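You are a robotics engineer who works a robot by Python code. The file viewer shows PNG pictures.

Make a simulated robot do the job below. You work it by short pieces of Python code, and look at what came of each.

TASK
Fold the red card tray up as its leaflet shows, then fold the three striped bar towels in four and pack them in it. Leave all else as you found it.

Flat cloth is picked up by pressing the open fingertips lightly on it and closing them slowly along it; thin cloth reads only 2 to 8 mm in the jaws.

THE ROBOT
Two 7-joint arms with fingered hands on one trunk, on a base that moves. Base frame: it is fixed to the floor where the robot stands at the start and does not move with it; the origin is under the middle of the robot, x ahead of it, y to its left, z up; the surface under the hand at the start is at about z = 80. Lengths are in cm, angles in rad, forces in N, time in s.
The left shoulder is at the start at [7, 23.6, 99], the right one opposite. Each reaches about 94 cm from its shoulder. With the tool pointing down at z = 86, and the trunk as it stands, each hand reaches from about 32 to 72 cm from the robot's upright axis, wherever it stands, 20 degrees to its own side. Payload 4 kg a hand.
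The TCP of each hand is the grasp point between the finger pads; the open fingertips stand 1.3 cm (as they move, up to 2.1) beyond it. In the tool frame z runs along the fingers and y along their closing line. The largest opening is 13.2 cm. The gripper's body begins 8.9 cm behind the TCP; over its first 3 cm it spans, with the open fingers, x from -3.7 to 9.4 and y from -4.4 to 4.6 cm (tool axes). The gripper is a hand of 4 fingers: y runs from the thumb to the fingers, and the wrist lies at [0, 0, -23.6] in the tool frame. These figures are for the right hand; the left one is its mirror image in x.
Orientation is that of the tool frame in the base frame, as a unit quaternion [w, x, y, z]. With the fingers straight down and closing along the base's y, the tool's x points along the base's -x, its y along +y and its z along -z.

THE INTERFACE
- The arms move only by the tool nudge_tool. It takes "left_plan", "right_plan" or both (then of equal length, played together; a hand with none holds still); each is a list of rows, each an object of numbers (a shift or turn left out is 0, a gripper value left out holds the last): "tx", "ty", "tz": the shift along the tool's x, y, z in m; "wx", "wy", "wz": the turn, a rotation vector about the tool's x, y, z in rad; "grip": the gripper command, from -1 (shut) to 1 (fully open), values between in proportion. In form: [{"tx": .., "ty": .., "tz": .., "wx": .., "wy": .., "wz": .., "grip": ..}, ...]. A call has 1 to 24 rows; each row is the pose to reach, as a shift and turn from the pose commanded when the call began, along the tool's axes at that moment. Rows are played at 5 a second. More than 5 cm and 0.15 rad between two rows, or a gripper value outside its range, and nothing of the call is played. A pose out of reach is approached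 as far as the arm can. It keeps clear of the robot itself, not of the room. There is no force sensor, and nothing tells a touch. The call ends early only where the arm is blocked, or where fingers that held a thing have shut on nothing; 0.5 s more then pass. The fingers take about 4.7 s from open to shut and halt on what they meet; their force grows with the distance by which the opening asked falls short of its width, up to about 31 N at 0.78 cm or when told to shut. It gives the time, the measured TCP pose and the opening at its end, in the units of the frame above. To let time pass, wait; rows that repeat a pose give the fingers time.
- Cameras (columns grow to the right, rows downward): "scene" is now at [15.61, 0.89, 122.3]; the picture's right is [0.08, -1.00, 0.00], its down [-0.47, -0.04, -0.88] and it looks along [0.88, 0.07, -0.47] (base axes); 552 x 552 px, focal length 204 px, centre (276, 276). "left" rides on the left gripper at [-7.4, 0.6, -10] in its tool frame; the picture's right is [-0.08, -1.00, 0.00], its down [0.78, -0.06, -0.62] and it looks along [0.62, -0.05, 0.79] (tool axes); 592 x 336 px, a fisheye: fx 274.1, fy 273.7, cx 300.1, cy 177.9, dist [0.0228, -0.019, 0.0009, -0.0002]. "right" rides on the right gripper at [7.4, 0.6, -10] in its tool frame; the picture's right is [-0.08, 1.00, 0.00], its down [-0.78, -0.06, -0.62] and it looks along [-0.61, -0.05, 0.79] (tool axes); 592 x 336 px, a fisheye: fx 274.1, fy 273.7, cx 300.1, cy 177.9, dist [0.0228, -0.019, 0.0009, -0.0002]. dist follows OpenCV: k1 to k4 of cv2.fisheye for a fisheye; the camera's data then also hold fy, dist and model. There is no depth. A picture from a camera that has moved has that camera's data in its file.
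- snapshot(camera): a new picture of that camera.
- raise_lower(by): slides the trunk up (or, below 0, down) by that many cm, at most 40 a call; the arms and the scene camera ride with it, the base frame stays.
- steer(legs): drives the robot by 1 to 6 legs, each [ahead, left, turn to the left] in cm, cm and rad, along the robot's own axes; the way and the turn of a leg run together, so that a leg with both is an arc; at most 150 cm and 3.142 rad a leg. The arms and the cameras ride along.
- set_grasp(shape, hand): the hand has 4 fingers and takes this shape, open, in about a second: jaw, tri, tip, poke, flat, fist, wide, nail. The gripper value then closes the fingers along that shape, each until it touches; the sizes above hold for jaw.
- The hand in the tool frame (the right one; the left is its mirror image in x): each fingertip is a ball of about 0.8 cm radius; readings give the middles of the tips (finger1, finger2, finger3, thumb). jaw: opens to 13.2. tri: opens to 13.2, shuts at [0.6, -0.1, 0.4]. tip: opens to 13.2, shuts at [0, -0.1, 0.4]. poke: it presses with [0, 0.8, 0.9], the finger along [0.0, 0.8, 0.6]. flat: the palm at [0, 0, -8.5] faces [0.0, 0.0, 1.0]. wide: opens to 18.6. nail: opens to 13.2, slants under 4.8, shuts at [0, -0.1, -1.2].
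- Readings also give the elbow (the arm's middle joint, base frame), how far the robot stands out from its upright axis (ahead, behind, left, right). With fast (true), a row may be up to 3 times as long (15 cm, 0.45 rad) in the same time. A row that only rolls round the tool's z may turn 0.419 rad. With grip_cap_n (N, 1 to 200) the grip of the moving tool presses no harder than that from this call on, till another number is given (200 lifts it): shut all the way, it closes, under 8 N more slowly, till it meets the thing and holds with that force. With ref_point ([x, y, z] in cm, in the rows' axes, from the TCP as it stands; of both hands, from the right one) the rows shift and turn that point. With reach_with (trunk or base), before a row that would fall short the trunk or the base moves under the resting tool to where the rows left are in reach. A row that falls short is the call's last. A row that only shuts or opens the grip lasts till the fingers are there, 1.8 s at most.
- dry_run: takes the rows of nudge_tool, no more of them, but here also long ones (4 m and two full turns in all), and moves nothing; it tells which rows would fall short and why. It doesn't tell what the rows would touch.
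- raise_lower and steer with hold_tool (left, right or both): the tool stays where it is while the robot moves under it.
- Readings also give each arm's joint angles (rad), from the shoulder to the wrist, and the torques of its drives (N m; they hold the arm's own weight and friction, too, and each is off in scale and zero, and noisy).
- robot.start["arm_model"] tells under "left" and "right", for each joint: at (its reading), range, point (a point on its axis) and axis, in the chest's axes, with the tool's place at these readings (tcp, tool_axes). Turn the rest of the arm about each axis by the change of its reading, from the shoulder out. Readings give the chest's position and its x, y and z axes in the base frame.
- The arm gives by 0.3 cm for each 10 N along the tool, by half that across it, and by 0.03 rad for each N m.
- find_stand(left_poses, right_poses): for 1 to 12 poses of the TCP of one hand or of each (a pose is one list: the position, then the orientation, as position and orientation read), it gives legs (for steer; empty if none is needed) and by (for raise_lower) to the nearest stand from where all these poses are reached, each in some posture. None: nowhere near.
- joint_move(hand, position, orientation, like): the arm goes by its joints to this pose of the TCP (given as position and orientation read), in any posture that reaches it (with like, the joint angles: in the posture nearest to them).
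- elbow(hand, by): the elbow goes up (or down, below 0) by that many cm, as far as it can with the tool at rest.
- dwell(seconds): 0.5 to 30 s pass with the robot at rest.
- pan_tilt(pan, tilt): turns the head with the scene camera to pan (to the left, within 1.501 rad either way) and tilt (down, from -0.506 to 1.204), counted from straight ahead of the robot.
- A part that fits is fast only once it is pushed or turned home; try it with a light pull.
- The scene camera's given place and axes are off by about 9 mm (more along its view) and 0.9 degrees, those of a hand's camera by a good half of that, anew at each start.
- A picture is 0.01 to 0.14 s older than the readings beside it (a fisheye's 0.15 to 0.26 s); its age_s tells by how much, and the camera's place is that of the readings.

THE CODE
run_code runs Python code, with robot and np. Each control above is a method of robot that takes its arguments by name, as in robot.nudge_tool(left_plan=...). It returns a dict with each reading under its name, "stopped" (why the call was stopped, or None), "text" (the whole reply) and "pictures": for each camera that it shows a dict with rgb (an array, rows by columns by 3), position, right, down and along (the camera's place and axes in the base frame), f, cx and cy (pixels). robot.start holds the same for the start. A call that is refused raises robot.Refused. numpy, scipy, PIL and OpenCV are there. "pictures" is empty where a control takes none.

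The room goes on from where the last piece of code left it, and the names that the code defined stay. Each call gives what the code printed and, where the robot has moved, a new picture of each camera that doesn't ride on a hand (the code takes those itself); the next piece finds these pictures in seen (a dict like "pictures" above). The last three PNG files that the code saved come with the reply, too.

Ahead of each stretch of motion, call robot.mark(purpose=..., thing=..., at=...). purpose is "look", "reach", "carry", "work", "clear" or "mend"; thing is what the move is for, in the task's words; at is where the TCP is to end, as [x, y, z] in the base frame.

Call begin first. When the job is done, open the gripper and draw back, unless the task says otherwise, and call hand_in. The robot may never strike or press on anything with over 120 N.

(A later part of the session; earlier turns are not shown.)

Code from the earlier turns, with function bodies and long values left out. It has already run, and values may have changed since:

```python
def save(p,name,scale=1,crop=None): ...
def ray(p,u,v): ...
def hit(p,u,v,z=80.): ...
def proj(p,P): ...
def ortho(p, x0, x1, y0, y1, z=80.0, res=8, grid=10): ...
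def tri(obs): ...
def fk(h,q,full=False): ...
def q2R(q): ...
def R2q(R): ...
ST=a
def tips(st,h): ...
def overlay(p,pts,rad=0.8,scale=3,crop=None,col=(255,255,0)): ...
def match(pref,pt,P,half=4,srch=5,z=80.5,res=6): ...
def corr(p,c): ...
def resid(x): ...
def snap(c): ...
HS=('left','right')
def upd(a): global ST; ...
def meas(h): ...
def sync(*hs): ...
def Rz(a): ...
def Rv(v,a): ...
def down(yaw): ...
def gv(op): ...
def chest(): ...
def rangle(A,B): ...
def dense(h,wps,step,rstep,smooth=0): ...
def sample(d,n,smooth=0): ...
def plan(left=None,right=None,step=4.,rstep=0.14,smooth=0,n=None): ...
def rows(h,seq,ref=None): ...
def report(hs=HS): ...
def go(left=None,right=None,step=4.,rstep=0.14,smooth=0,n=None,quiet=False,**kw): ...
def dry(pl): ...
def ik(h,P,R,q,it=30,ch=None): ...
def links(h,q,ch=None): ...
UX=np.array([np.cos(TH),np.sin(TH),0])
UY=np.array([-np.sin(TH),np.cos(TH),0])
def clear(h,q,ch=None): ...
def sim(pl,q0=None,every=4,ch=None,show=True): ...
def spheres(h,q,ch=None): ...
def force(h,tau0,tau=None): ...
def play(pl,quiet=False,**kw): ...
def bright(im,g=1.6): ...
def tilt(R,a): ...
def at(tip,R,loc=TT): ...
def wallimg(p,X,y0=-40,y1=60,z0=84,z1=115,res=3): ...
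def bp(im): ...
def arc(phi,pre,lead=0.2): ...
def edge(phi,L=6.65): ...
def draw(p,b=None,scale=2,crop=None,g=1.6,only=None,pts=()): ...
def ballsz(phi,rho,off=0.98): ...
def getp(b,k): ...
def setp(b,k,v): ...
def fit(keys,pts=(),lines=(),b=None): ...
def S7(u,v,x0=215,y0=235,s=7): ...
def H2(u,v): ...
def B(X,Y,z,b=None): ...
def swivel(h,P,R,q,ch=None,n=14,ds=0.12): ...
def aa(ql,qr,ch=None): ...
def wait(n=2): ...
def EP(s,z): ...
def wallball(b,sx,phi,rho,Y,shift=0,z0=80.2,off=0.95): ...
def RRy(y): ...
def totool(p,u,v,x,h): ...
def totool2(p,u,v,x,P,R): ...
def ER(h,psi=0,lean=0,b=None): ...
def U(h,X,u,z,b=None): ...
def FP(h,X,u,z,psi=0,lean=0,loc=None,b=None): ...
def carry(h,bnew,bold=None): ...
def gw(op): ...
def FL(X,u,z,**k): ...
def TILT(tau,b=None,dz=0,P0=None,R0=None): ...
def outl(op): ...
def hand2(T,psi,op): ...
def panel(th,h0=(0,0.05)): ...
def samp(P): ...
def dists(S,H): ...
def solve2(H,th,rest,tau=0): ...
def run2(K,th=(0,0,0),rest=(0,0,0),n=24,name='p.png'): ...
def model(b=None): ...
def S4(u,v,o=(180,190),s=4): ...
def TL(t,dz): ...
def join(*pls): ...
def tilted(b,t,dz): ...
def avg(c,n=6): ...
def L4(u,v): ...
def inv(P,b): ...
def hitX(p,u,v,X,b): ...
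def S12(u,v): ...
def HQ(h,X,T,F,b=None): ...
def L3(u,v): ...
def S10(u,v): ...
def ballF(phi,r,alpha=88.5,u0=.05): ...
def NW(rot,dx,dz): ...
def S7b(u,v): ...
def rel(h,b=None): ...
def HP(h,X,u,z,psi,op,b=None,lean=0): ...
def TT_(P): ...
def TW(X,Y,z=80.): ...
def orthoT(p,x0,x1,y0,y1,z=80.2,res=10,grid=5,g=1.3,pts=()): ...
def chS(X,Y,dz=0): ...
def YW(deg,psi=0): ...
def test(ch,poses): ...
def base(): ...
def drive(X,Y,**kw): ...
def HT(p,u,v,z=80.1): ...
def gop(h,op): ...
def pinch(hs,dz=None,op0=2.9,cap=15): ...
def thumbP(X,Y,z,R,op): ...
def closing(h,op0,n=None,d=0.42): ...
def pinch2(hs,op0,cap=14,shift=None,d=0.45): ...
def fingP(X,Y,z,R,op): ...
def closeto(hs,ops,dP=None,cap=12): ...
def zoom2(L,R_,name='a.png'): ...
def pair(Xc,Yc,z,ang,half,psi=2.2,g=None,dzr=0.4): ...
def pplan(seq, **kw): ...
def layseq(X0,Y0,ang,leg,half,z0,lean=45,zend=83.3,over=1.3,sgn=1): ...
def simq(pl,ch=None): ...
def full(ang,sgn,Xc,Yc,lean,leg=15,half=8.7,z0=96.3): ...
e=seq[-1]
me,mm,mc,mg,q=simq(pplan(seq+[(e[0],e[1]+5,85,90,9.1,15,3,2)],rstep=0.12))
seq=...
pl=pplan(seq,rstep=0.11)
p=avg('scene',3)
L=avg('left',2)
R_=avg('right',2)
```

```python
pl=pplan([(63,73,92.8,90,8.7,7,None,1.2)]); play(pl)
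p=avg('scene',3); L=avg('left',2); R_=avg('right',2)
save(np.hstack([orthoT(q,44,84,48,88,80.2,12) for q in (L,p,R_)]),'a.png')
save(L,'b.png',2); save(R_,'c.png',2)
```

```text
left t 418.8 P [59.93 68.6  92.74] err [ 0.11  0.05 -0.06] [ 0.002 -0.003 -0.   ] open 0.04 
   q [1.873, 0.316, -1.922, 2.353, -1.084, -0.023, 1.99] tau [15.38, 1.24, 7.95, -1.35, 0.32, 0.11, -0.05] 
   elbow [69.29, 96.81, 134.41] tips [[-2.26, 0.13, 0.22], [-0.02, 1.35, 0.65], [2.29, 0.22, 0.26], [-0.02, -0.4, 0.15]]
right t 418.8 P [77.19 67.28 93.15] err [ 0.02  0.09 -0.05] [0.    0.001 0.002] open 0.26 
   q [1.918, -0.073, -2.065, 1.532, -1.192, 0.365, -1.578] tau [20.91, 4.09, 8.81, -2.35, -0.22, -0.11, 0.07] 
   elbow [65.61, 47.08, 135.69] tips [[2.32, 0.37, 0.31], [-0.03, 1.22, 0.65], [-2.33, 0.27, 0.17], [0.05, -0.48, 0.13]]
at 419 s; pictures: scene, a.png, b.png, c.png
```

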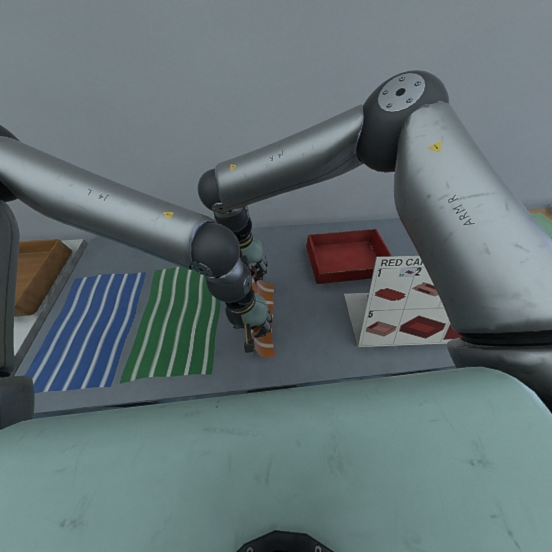

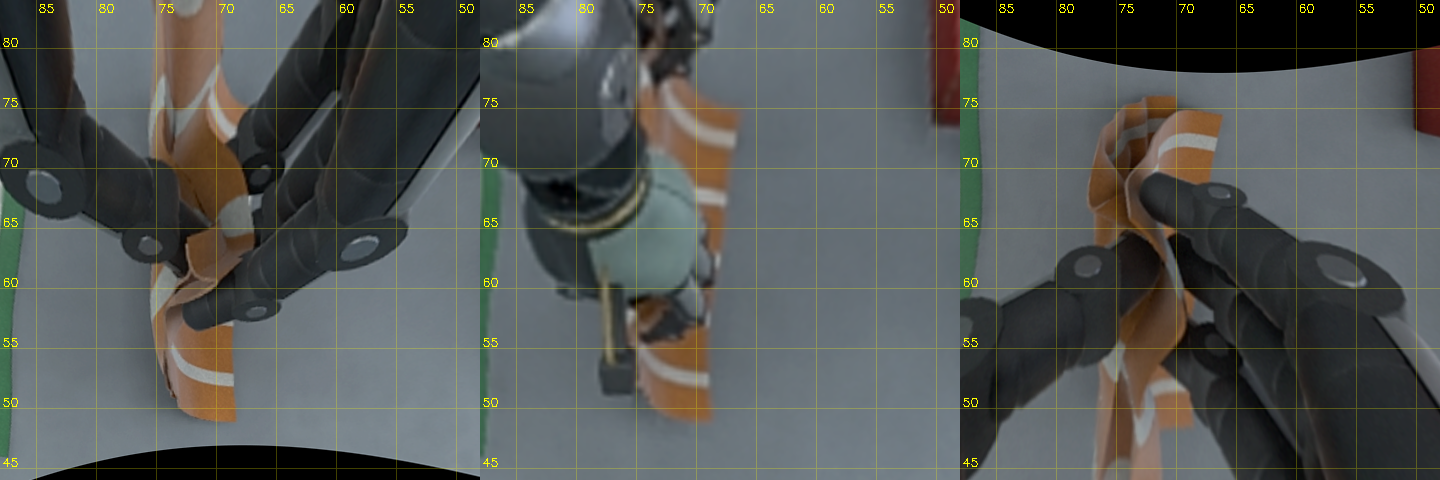

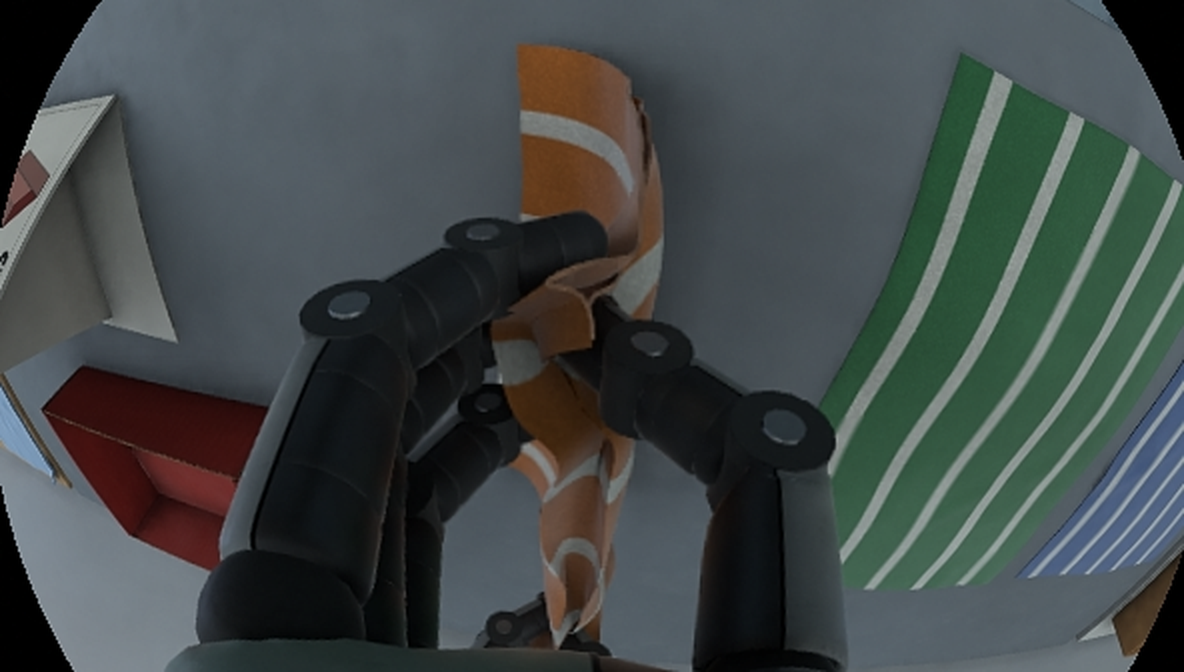

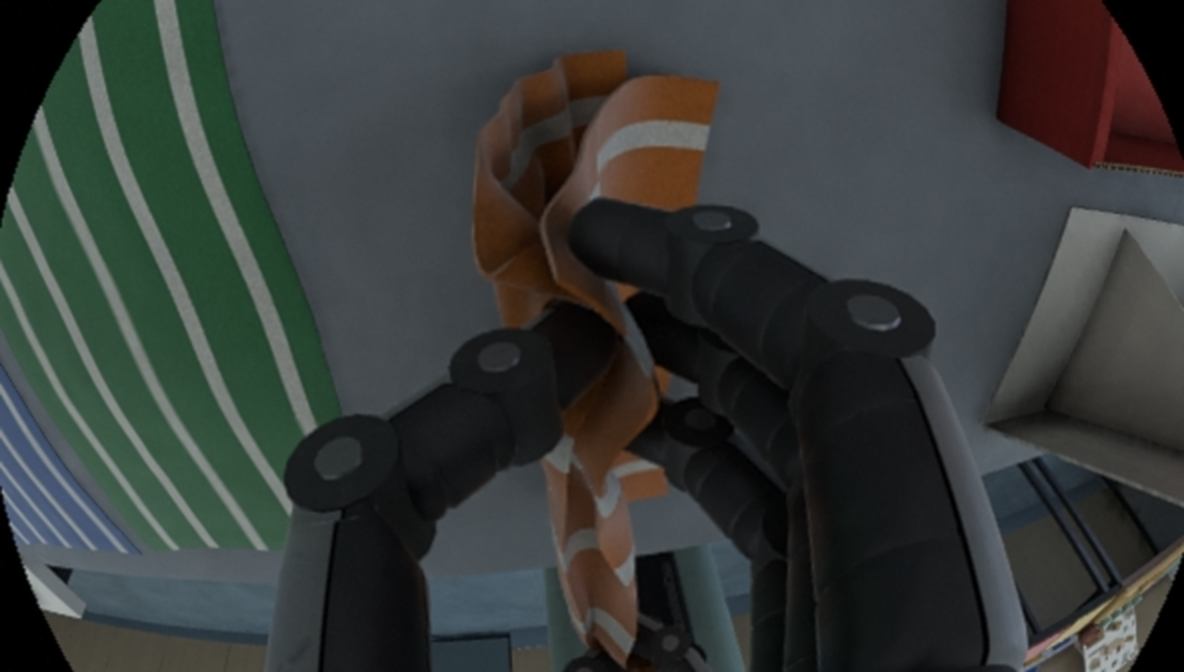

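```python
robot.mark(purpose='work',thing='orange striped bar towel (lay it down folded in half)',at=TW(63,76,83.5).tolist())
seq=[(63,67.5,92.5,90,8.7,7,None,1.6),(63,69.5,88.5,90,8.9,12,None,1.4),(63,73.2,84.8,90,9.0,17,None,1.4),(63,75.4,83.2,90,9.1,17,None,1.2)]
pl=pplan(seq,rstep=0.11,smooth=1); me,mm,mc,mg,q=simq(pl); print(me,mm,mc,q['right']); play(pl,quiet=True)
R0=snap('right')
pl=pplan([(63,76.3,83.0,90,9.1,16,2.6,0.2)]); print(len(pl['left'])); play(pl)
p=avg('scene',3); L=avg('left',2); R_=avg('right',2)
save(np.hstack([orthoT(q,44,84,48,88,80.2,12) for q in (L,R0,R_)]),'a.png')
save(L,'b.png',2); save(R_,'c.png',2)
```

```text
7.438288357177192e-06 1.7562111555804325 [21.74664335 26.74083986  9.87450149] [ 1.70405497 -0.3879211  -2.27422739  1.1288951  -1.23389767  0.40659269 -1.65724468]
5
left t 424.1 P [59.75 71.9  82.93] err [ 0.07  0.03 -0.07] [-0.004  0.001 -0.001] open 2.5 
   q [1.625, 0.552, -2.145, 2.318, -0.824, -0.342, 1.58] tau [15.07, -0.15, 7.71, 0.71, 0.69, 0.07, -0.09] 
   elbow [68.2, 104.79, 125.39] tips [[-2.3, 2.18, 0.54], [0.0, 2.11, 0.54], [2.37, 2.16, 0.55], [-0.07, -2.22, 0.39]]
right t 424.1 P [77.82 70.41 83.29] err [-0.01 -0.04 -0.11] [-0.004  0.001 -0.001] open 2.57 
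   q [1.695, -0.393, -2.264, 1.119, -1.232, 0.4, -1.655] tau [21.03, 3.19, 6.64, -2.4, -0.53, -0.13, 0.1] 
   elbow [64.61, 57.4, 127.29] tips [[2.23, 2.12, 0.48], [0.01, 2.16, 0.42], [-2.31, 2.03, 0.48], [-0.05, -2.31, 0.36]]
at 424 s; pictures: scene, a.png, b.png, c.png
```

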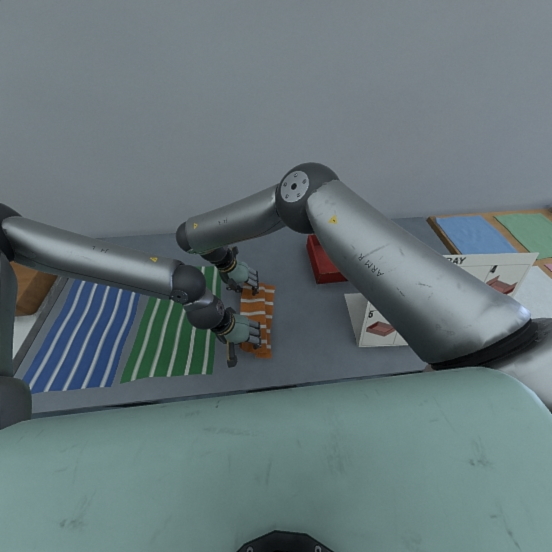

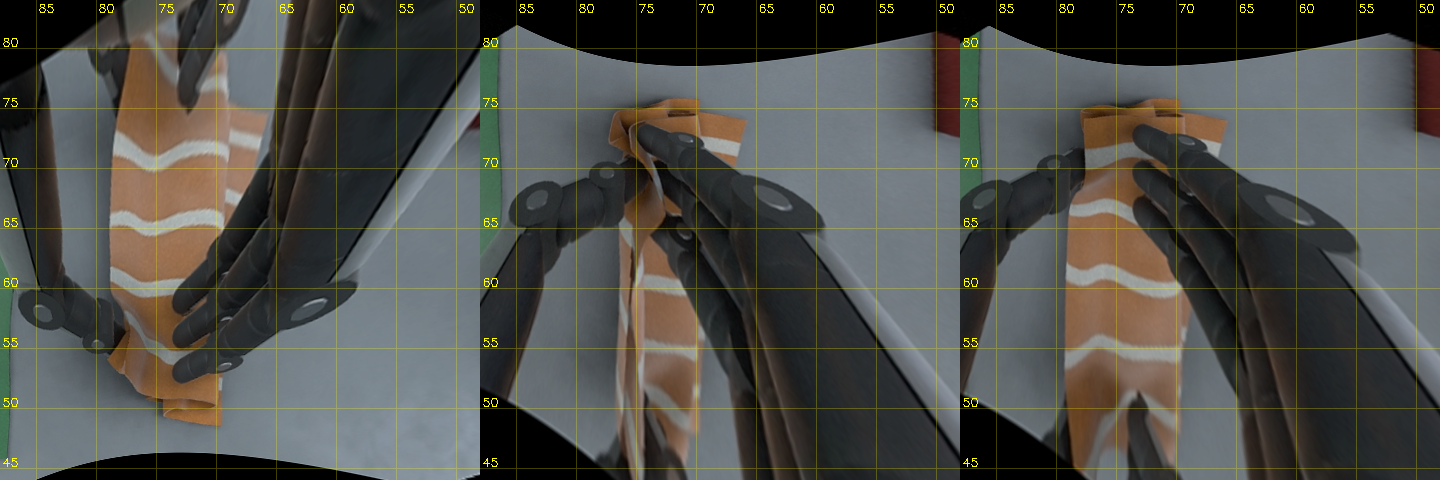

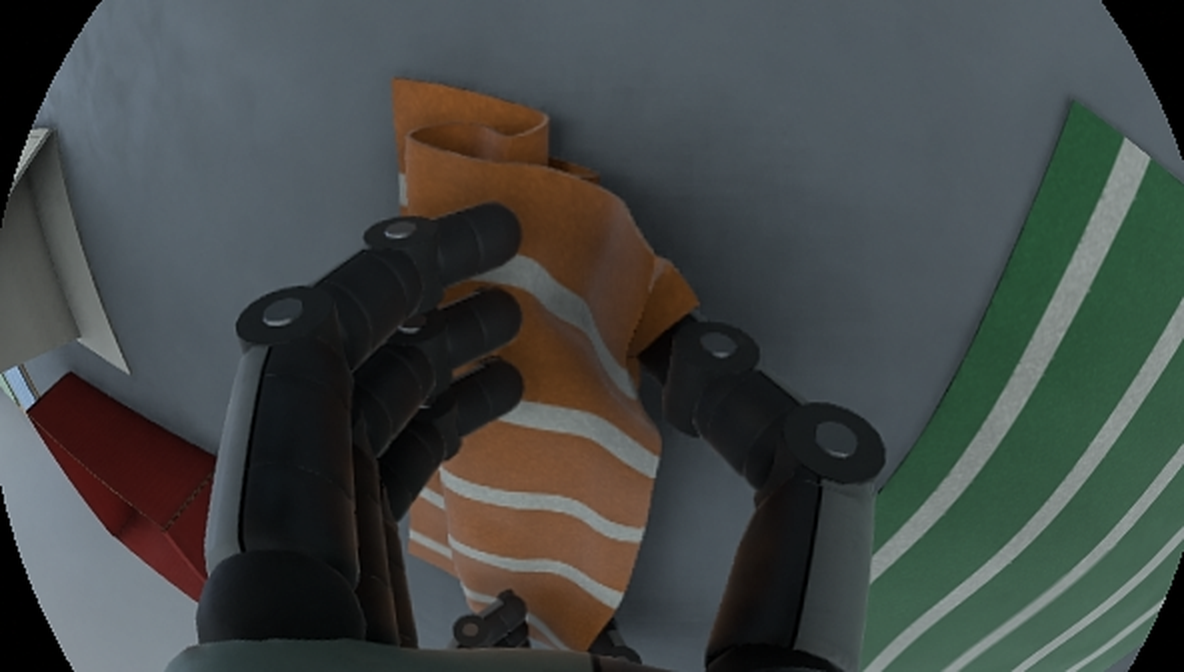

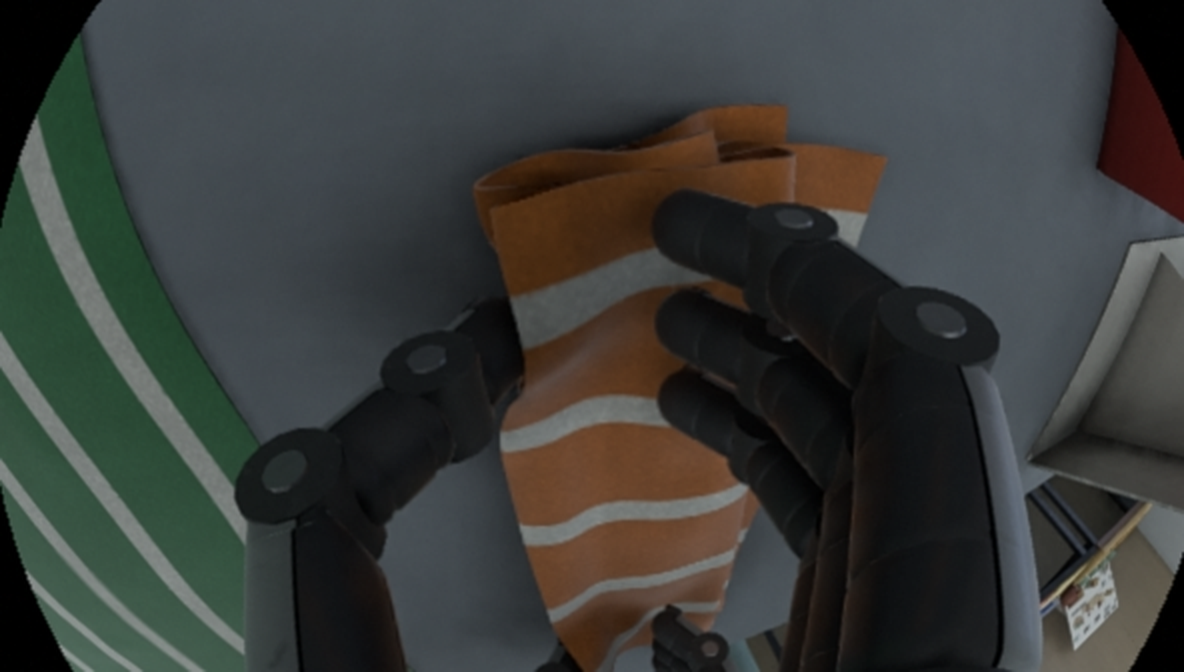

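```python
save(bright(L,1.5),'a.png',6,(180,25,400,215)); save(bright(R_,1.7),'b.png',6,(215,40,455,240)); save(bright(p,1.3),'c.png',10,(205,265,295,370))
for h in HS: print(h,[(TT_(t).round(1).tolist(),round(t[2],1)) for t in tips(ST,h)])
```

```text
left [([51.7, 74.1], np.float64(83.0)), ([54.0, 74.2], np.float64(83.0)), ([56.3, 74.1], np.float64(83.0)), ([53.9, 78.4], np.float64(81.9))]
right [([74.3, 74.1], np.float64(83.4)), ([72.1, 74.1], np.float64(83.5)), ([69.8, 74.2], np.float64(83.4)), ([72.0, 78.4], np.float64(82.3))]
at 424 s; pictures: a.png, b.png, c.png
```

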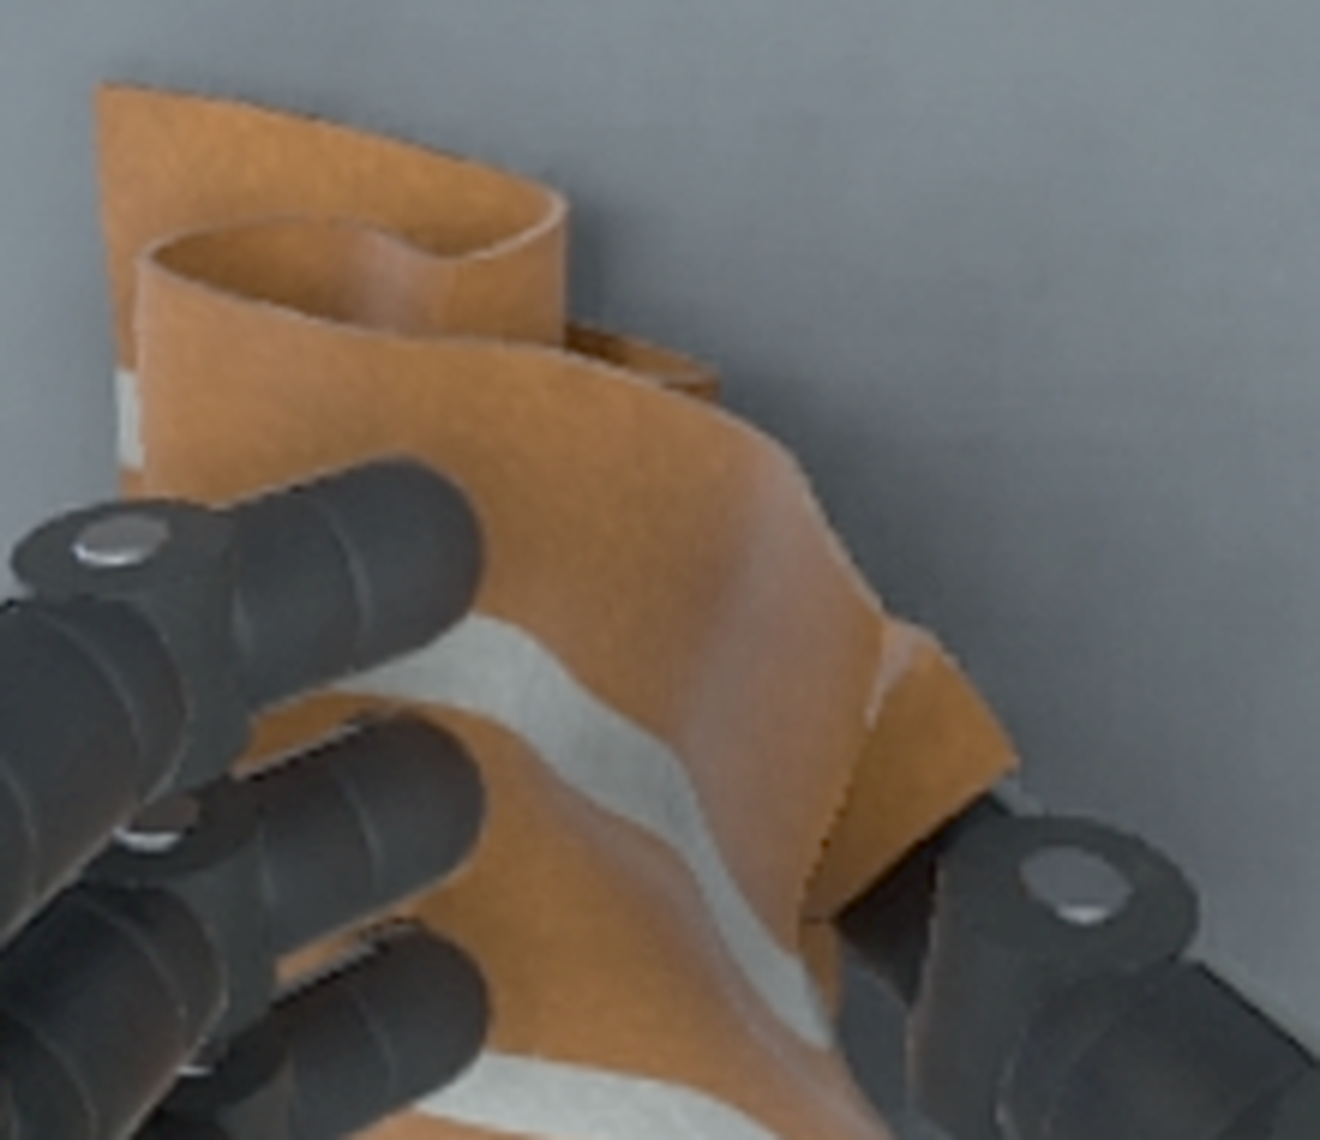

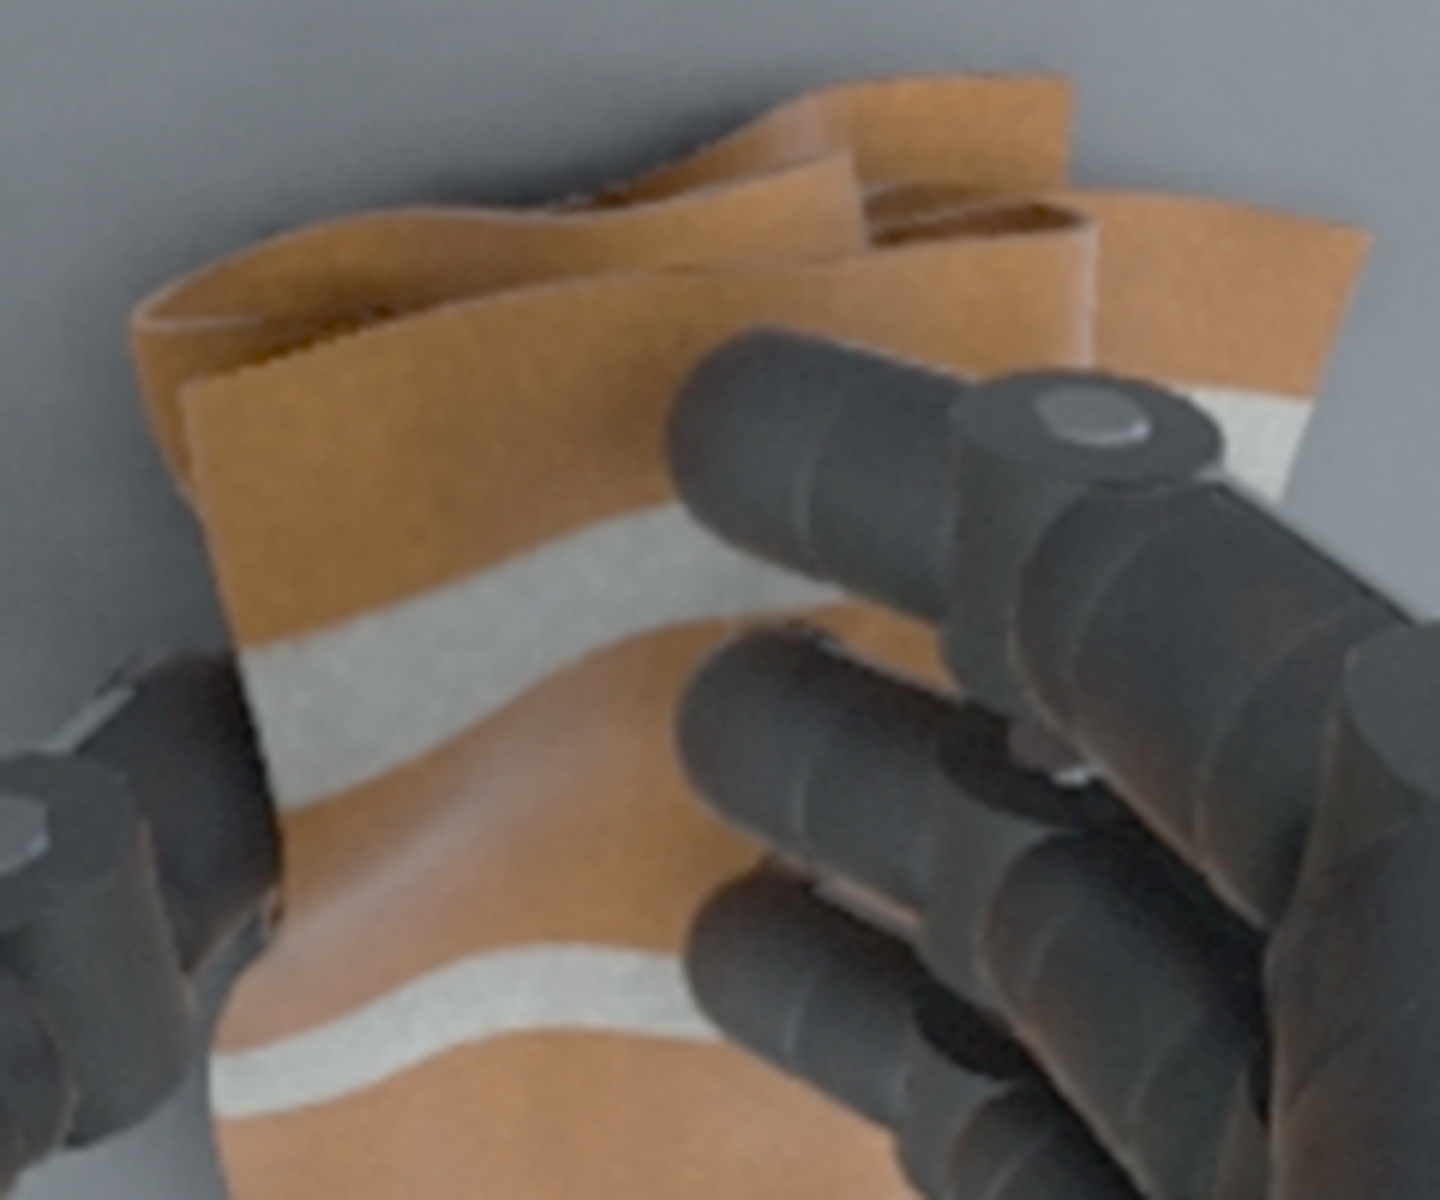

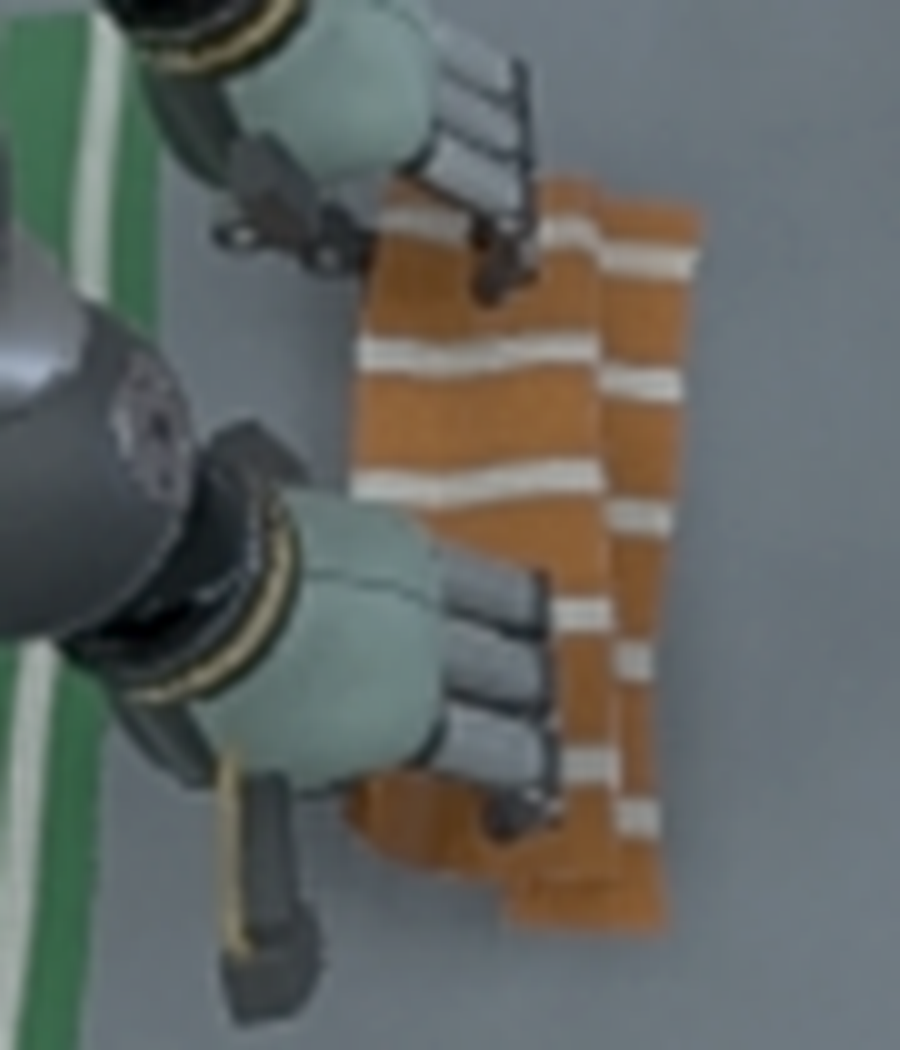

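```python
robot.mark(purpose='mend',thing='orange striped bar towel (regrip the fold)',at=TW(63,75.5,82.5).tolist())
closeto(HS,[2.2,1.75,1.3,0.85,0.4,0,0,0],dP={'left':-0.8*UY+0.3*UX+[0,0,-0.7],'right':-0.8*UY-0.3*UX+[0,0,-0.7]},cap=15)
L0=avg('left',2); R0=avg('right',2); zoom2(L0,R0)
```

```text
left t 426.2 P [59.96 71.13 82.26] err [ 0.04  0.08 -0.04] [-0.004  0.001 -0.001] open 0.0 
   q [1.606, 0.527, -2.14, 2.29, -0.82, -0.346, 1.578] tau [14.63, 0.31, 7.47, 1.06, 0.72, 0.0, -0.06] 
   elbow [68.49, 104.01, 124.79] tips [[-2.31, 0.14, 0.58], [0.0, 0.64, 0.7], [2.33, 0.33, 0.52], [-0.05, -1.11, 0.53]]
right t 426.2 P [77.5  69.6  82.64] err [ 0.04 -0.08 -0.06] [-0.004  0.001 -0.001] open 0.0 
   q [1.689, -0.368, -2.262, 1.154, -1.222, 0.374, -1.642] tau [20.86, 2.21, 6.68, -2.59, -0.62, -0.03, 0.07] 
   elbow [65.0, 56.6, 127.21] tips [[2.21, 0.0, 0.64], [-0.01, 0.93, 0.65], [-2.29, -0.05, 0.47], [-0.02, -0.87, 0.5]]
at 427 s; pictures: scene, a.png
```

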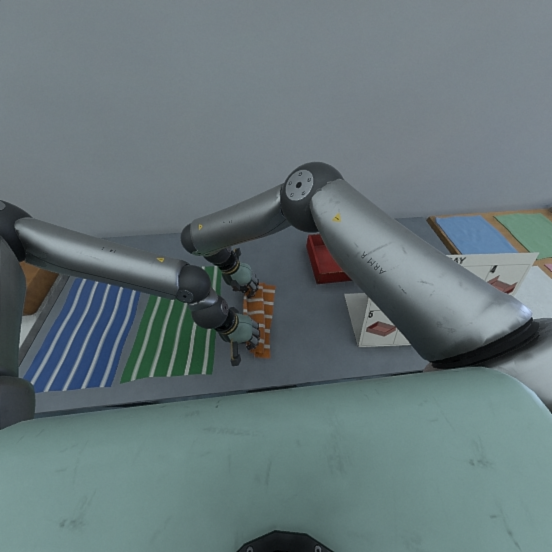

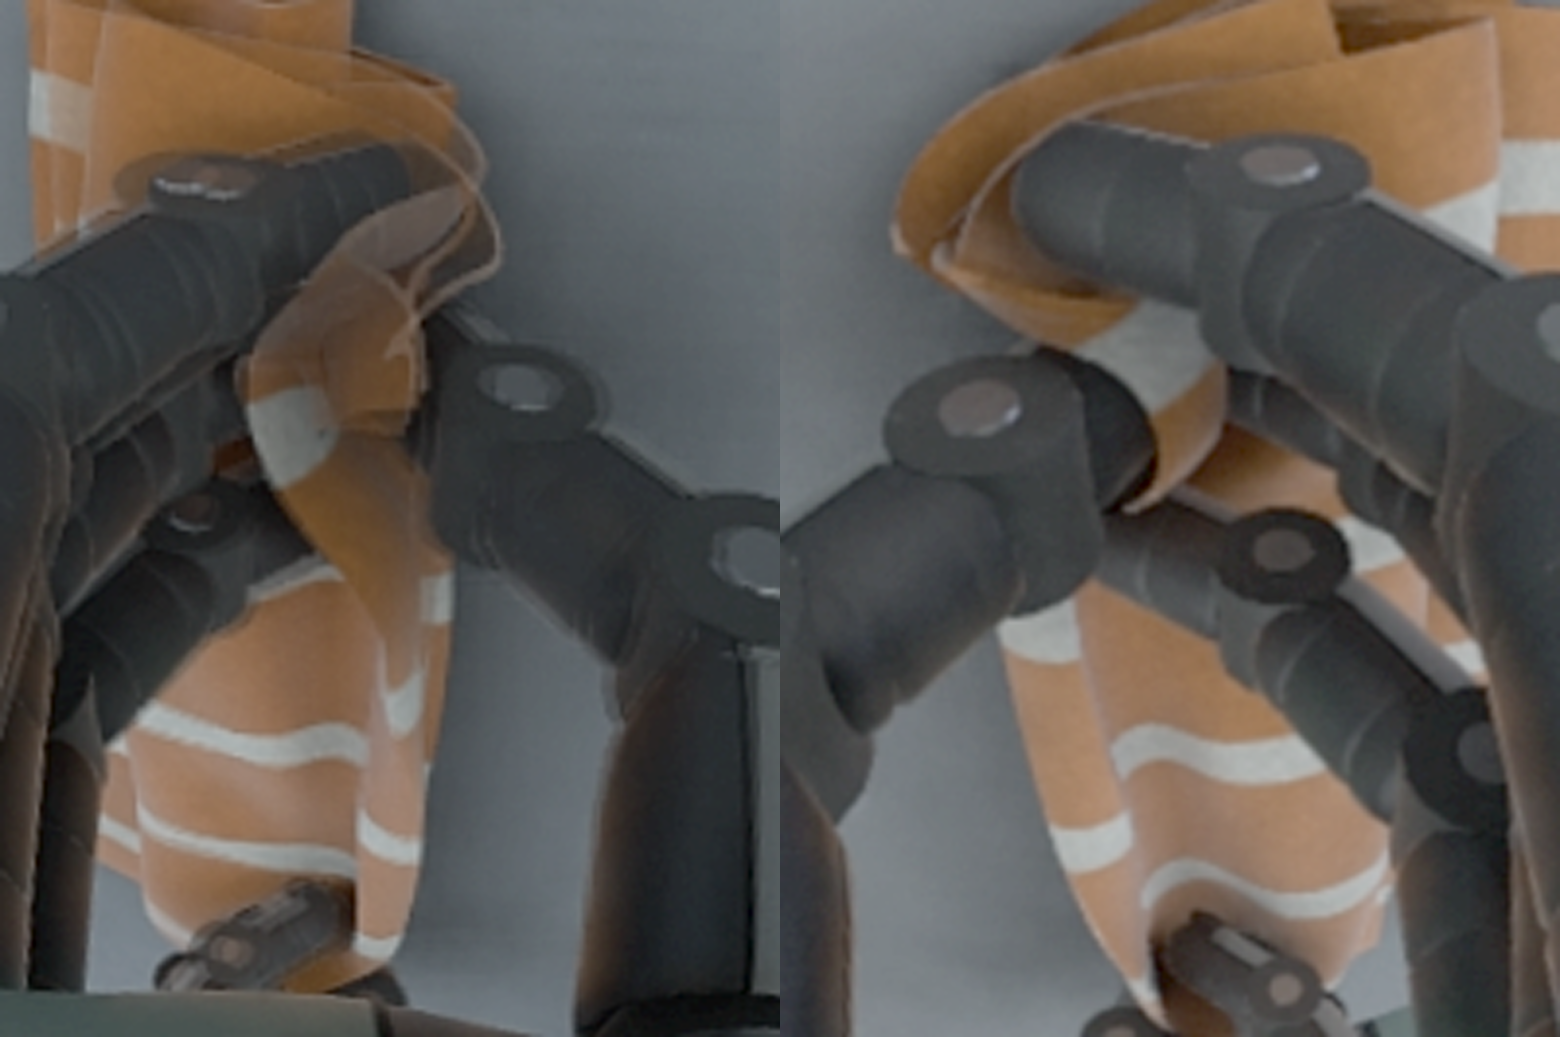

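```python
seq=[(63,74,87,90,8.75,11,None,1.5),(63,71,94,90,8.7,5,None,1.8),(63,67.5,99.5,90,8.7,2,None,2.0),(63,58,100.2,90,8.7,2,None,2.2)]
pl=pplan(seq,rstep=0.11,smooth=1); ok=play(pl)
p=avg('scene',3); L=avg('left',2); R_=avg('right',2)
save(bright(p,1.3),'a.png',8,(240,235,345,365)); save(L,'b.png',2); save(R_,'c.png',2)
```

```text
left t 430.7 P [ 58.75  53.55 100.15] err [ 0.1  -0.04 -0.05] [ 0.001 -0.003 -0.002] open 0.0 
   q [2.016, -0.136, -1.723, 1.939, -1.18, 0.311, 2.11] tau [13.93, 3.59, 8.79, -3.05, 0.28, 0.02, -0.04] 
   elbow [66.2, 81.09, 139.69] tips [[-2.24, -0.69, 0.2], [0.01, 0.88, 0.82], [2.32, -0.07, 0.23], [0.04, -0.78, 0.33]]
right t 430.7 P [ 76.01  52.17 100.57] err [ 0.01 -0.07 -0.03] [-0.005 -0.001 -0.   ] open 0.0 
   q [2.082, 0.426, -2.042, 1.888, -1.236, 0.353, -1.738] tau [20.55, 1.78, 9.13, -2.46, -0.17, -0.07, 0.03] 
   elbow [60.6, 30.31, 140.2] tips [[2.38, -0.56, 0.21], [-0.02, 1.06, 0.71], [-2.39, -0.56, 0.16], [0.02, -0.54, 0.39]]
at 432 s; pictures: scene, a.png, b.png, c.png
```

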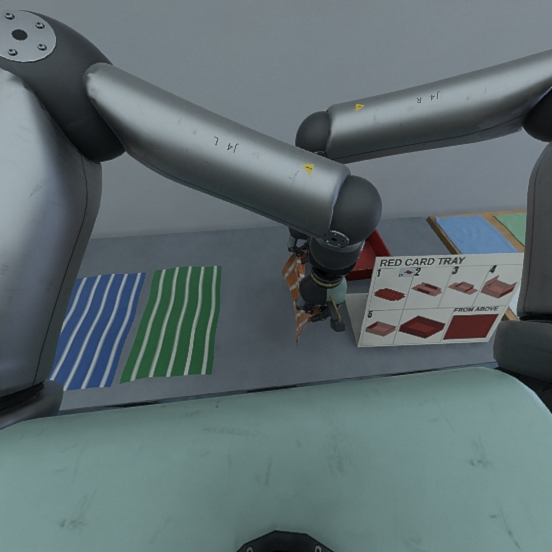

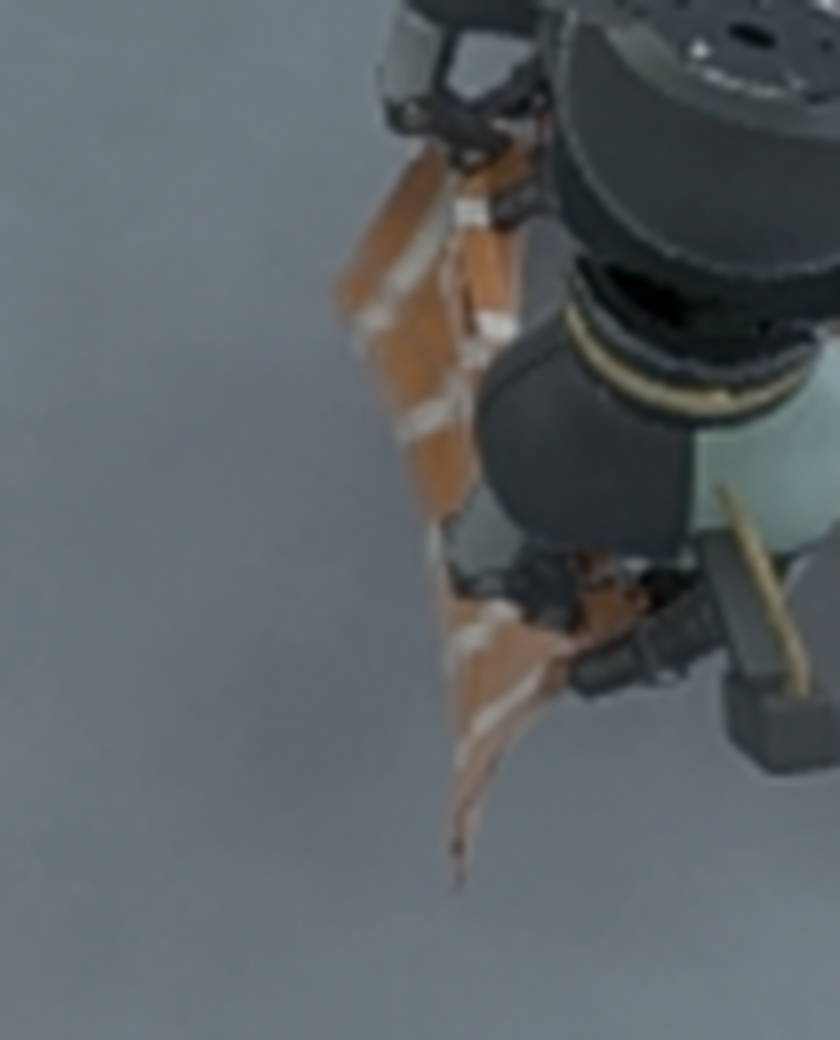

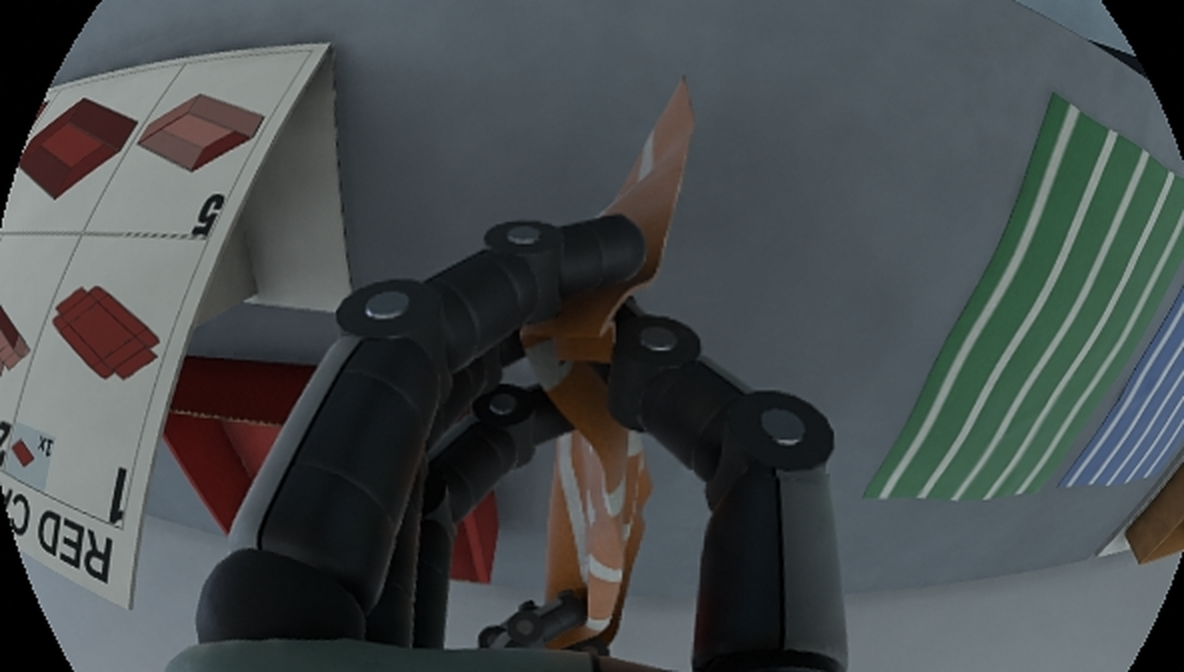

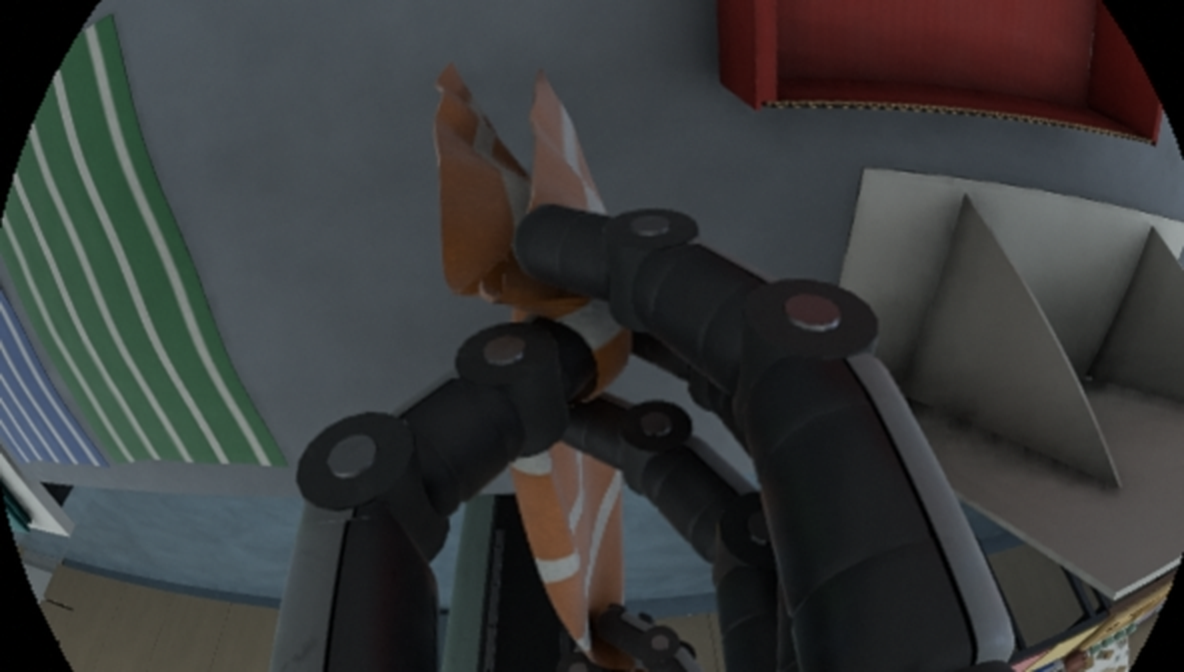

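```python
robot.mark(purpose='work',thing='orange striped bar towel (straighten and lay down)',at=TW(63,57,99).tolist())
go(left=[(TW(54.2,56.8,99.3),YW(188,2),-1)],right=[(TW(72.2,56.8,99.7),YW(152,2),-1)],rstep=0.1)
p=avg('scene',3); L=avg('left',2); R_=avg('right',2)
save(bright(p,1.3),'a.png',8,(240,235,345,365)); save(L,'b.png',2); save(R_,'c.png',2)
```

```text
left t 433.9 P [58.67 52.25 99.2 ] err [ 0.21 -0.15 -0.1 ] [ 0.003 -0.003  0.   ] open 0.0 
   q [1.986, -0.176, -1.726, 1.894, -1.196, 0.288, 2.243] tau [13.37, 2.61, 10.56, -1.79, 1.07, 1.28, -0.02] 
   elbow [66.21, 79.8, 138.66] tips [[-2.24, -0.69, 0.2], [0.01, 0.88, 0.82], [2.34, 0.09, 0.31], [0.04, -0.78, 0.33]]
right t 433.9 P [76.19 50.74 99.6 ] err [-0.22 -0.26 -0.1 ] [-0.006  0.002  0.001] open 0.0 
   q [2.065, 0.45, -2.065, 1.873, -1.23, 0.351, -1.29] tau [21.49, 1.31, 9.96, -4.25, 0.3, -1.26, 0.19] 
   elbow [60.59, 29.5, 139.58] tips [[2.38, -0.56, 0.21], [-0.02, 1.06, 0.71], [-2.36, -0.13, 0.43], [0.11, -0.51, 0.37]]
at 434 s; pictures: scene, a.png, b.png, c.png
```

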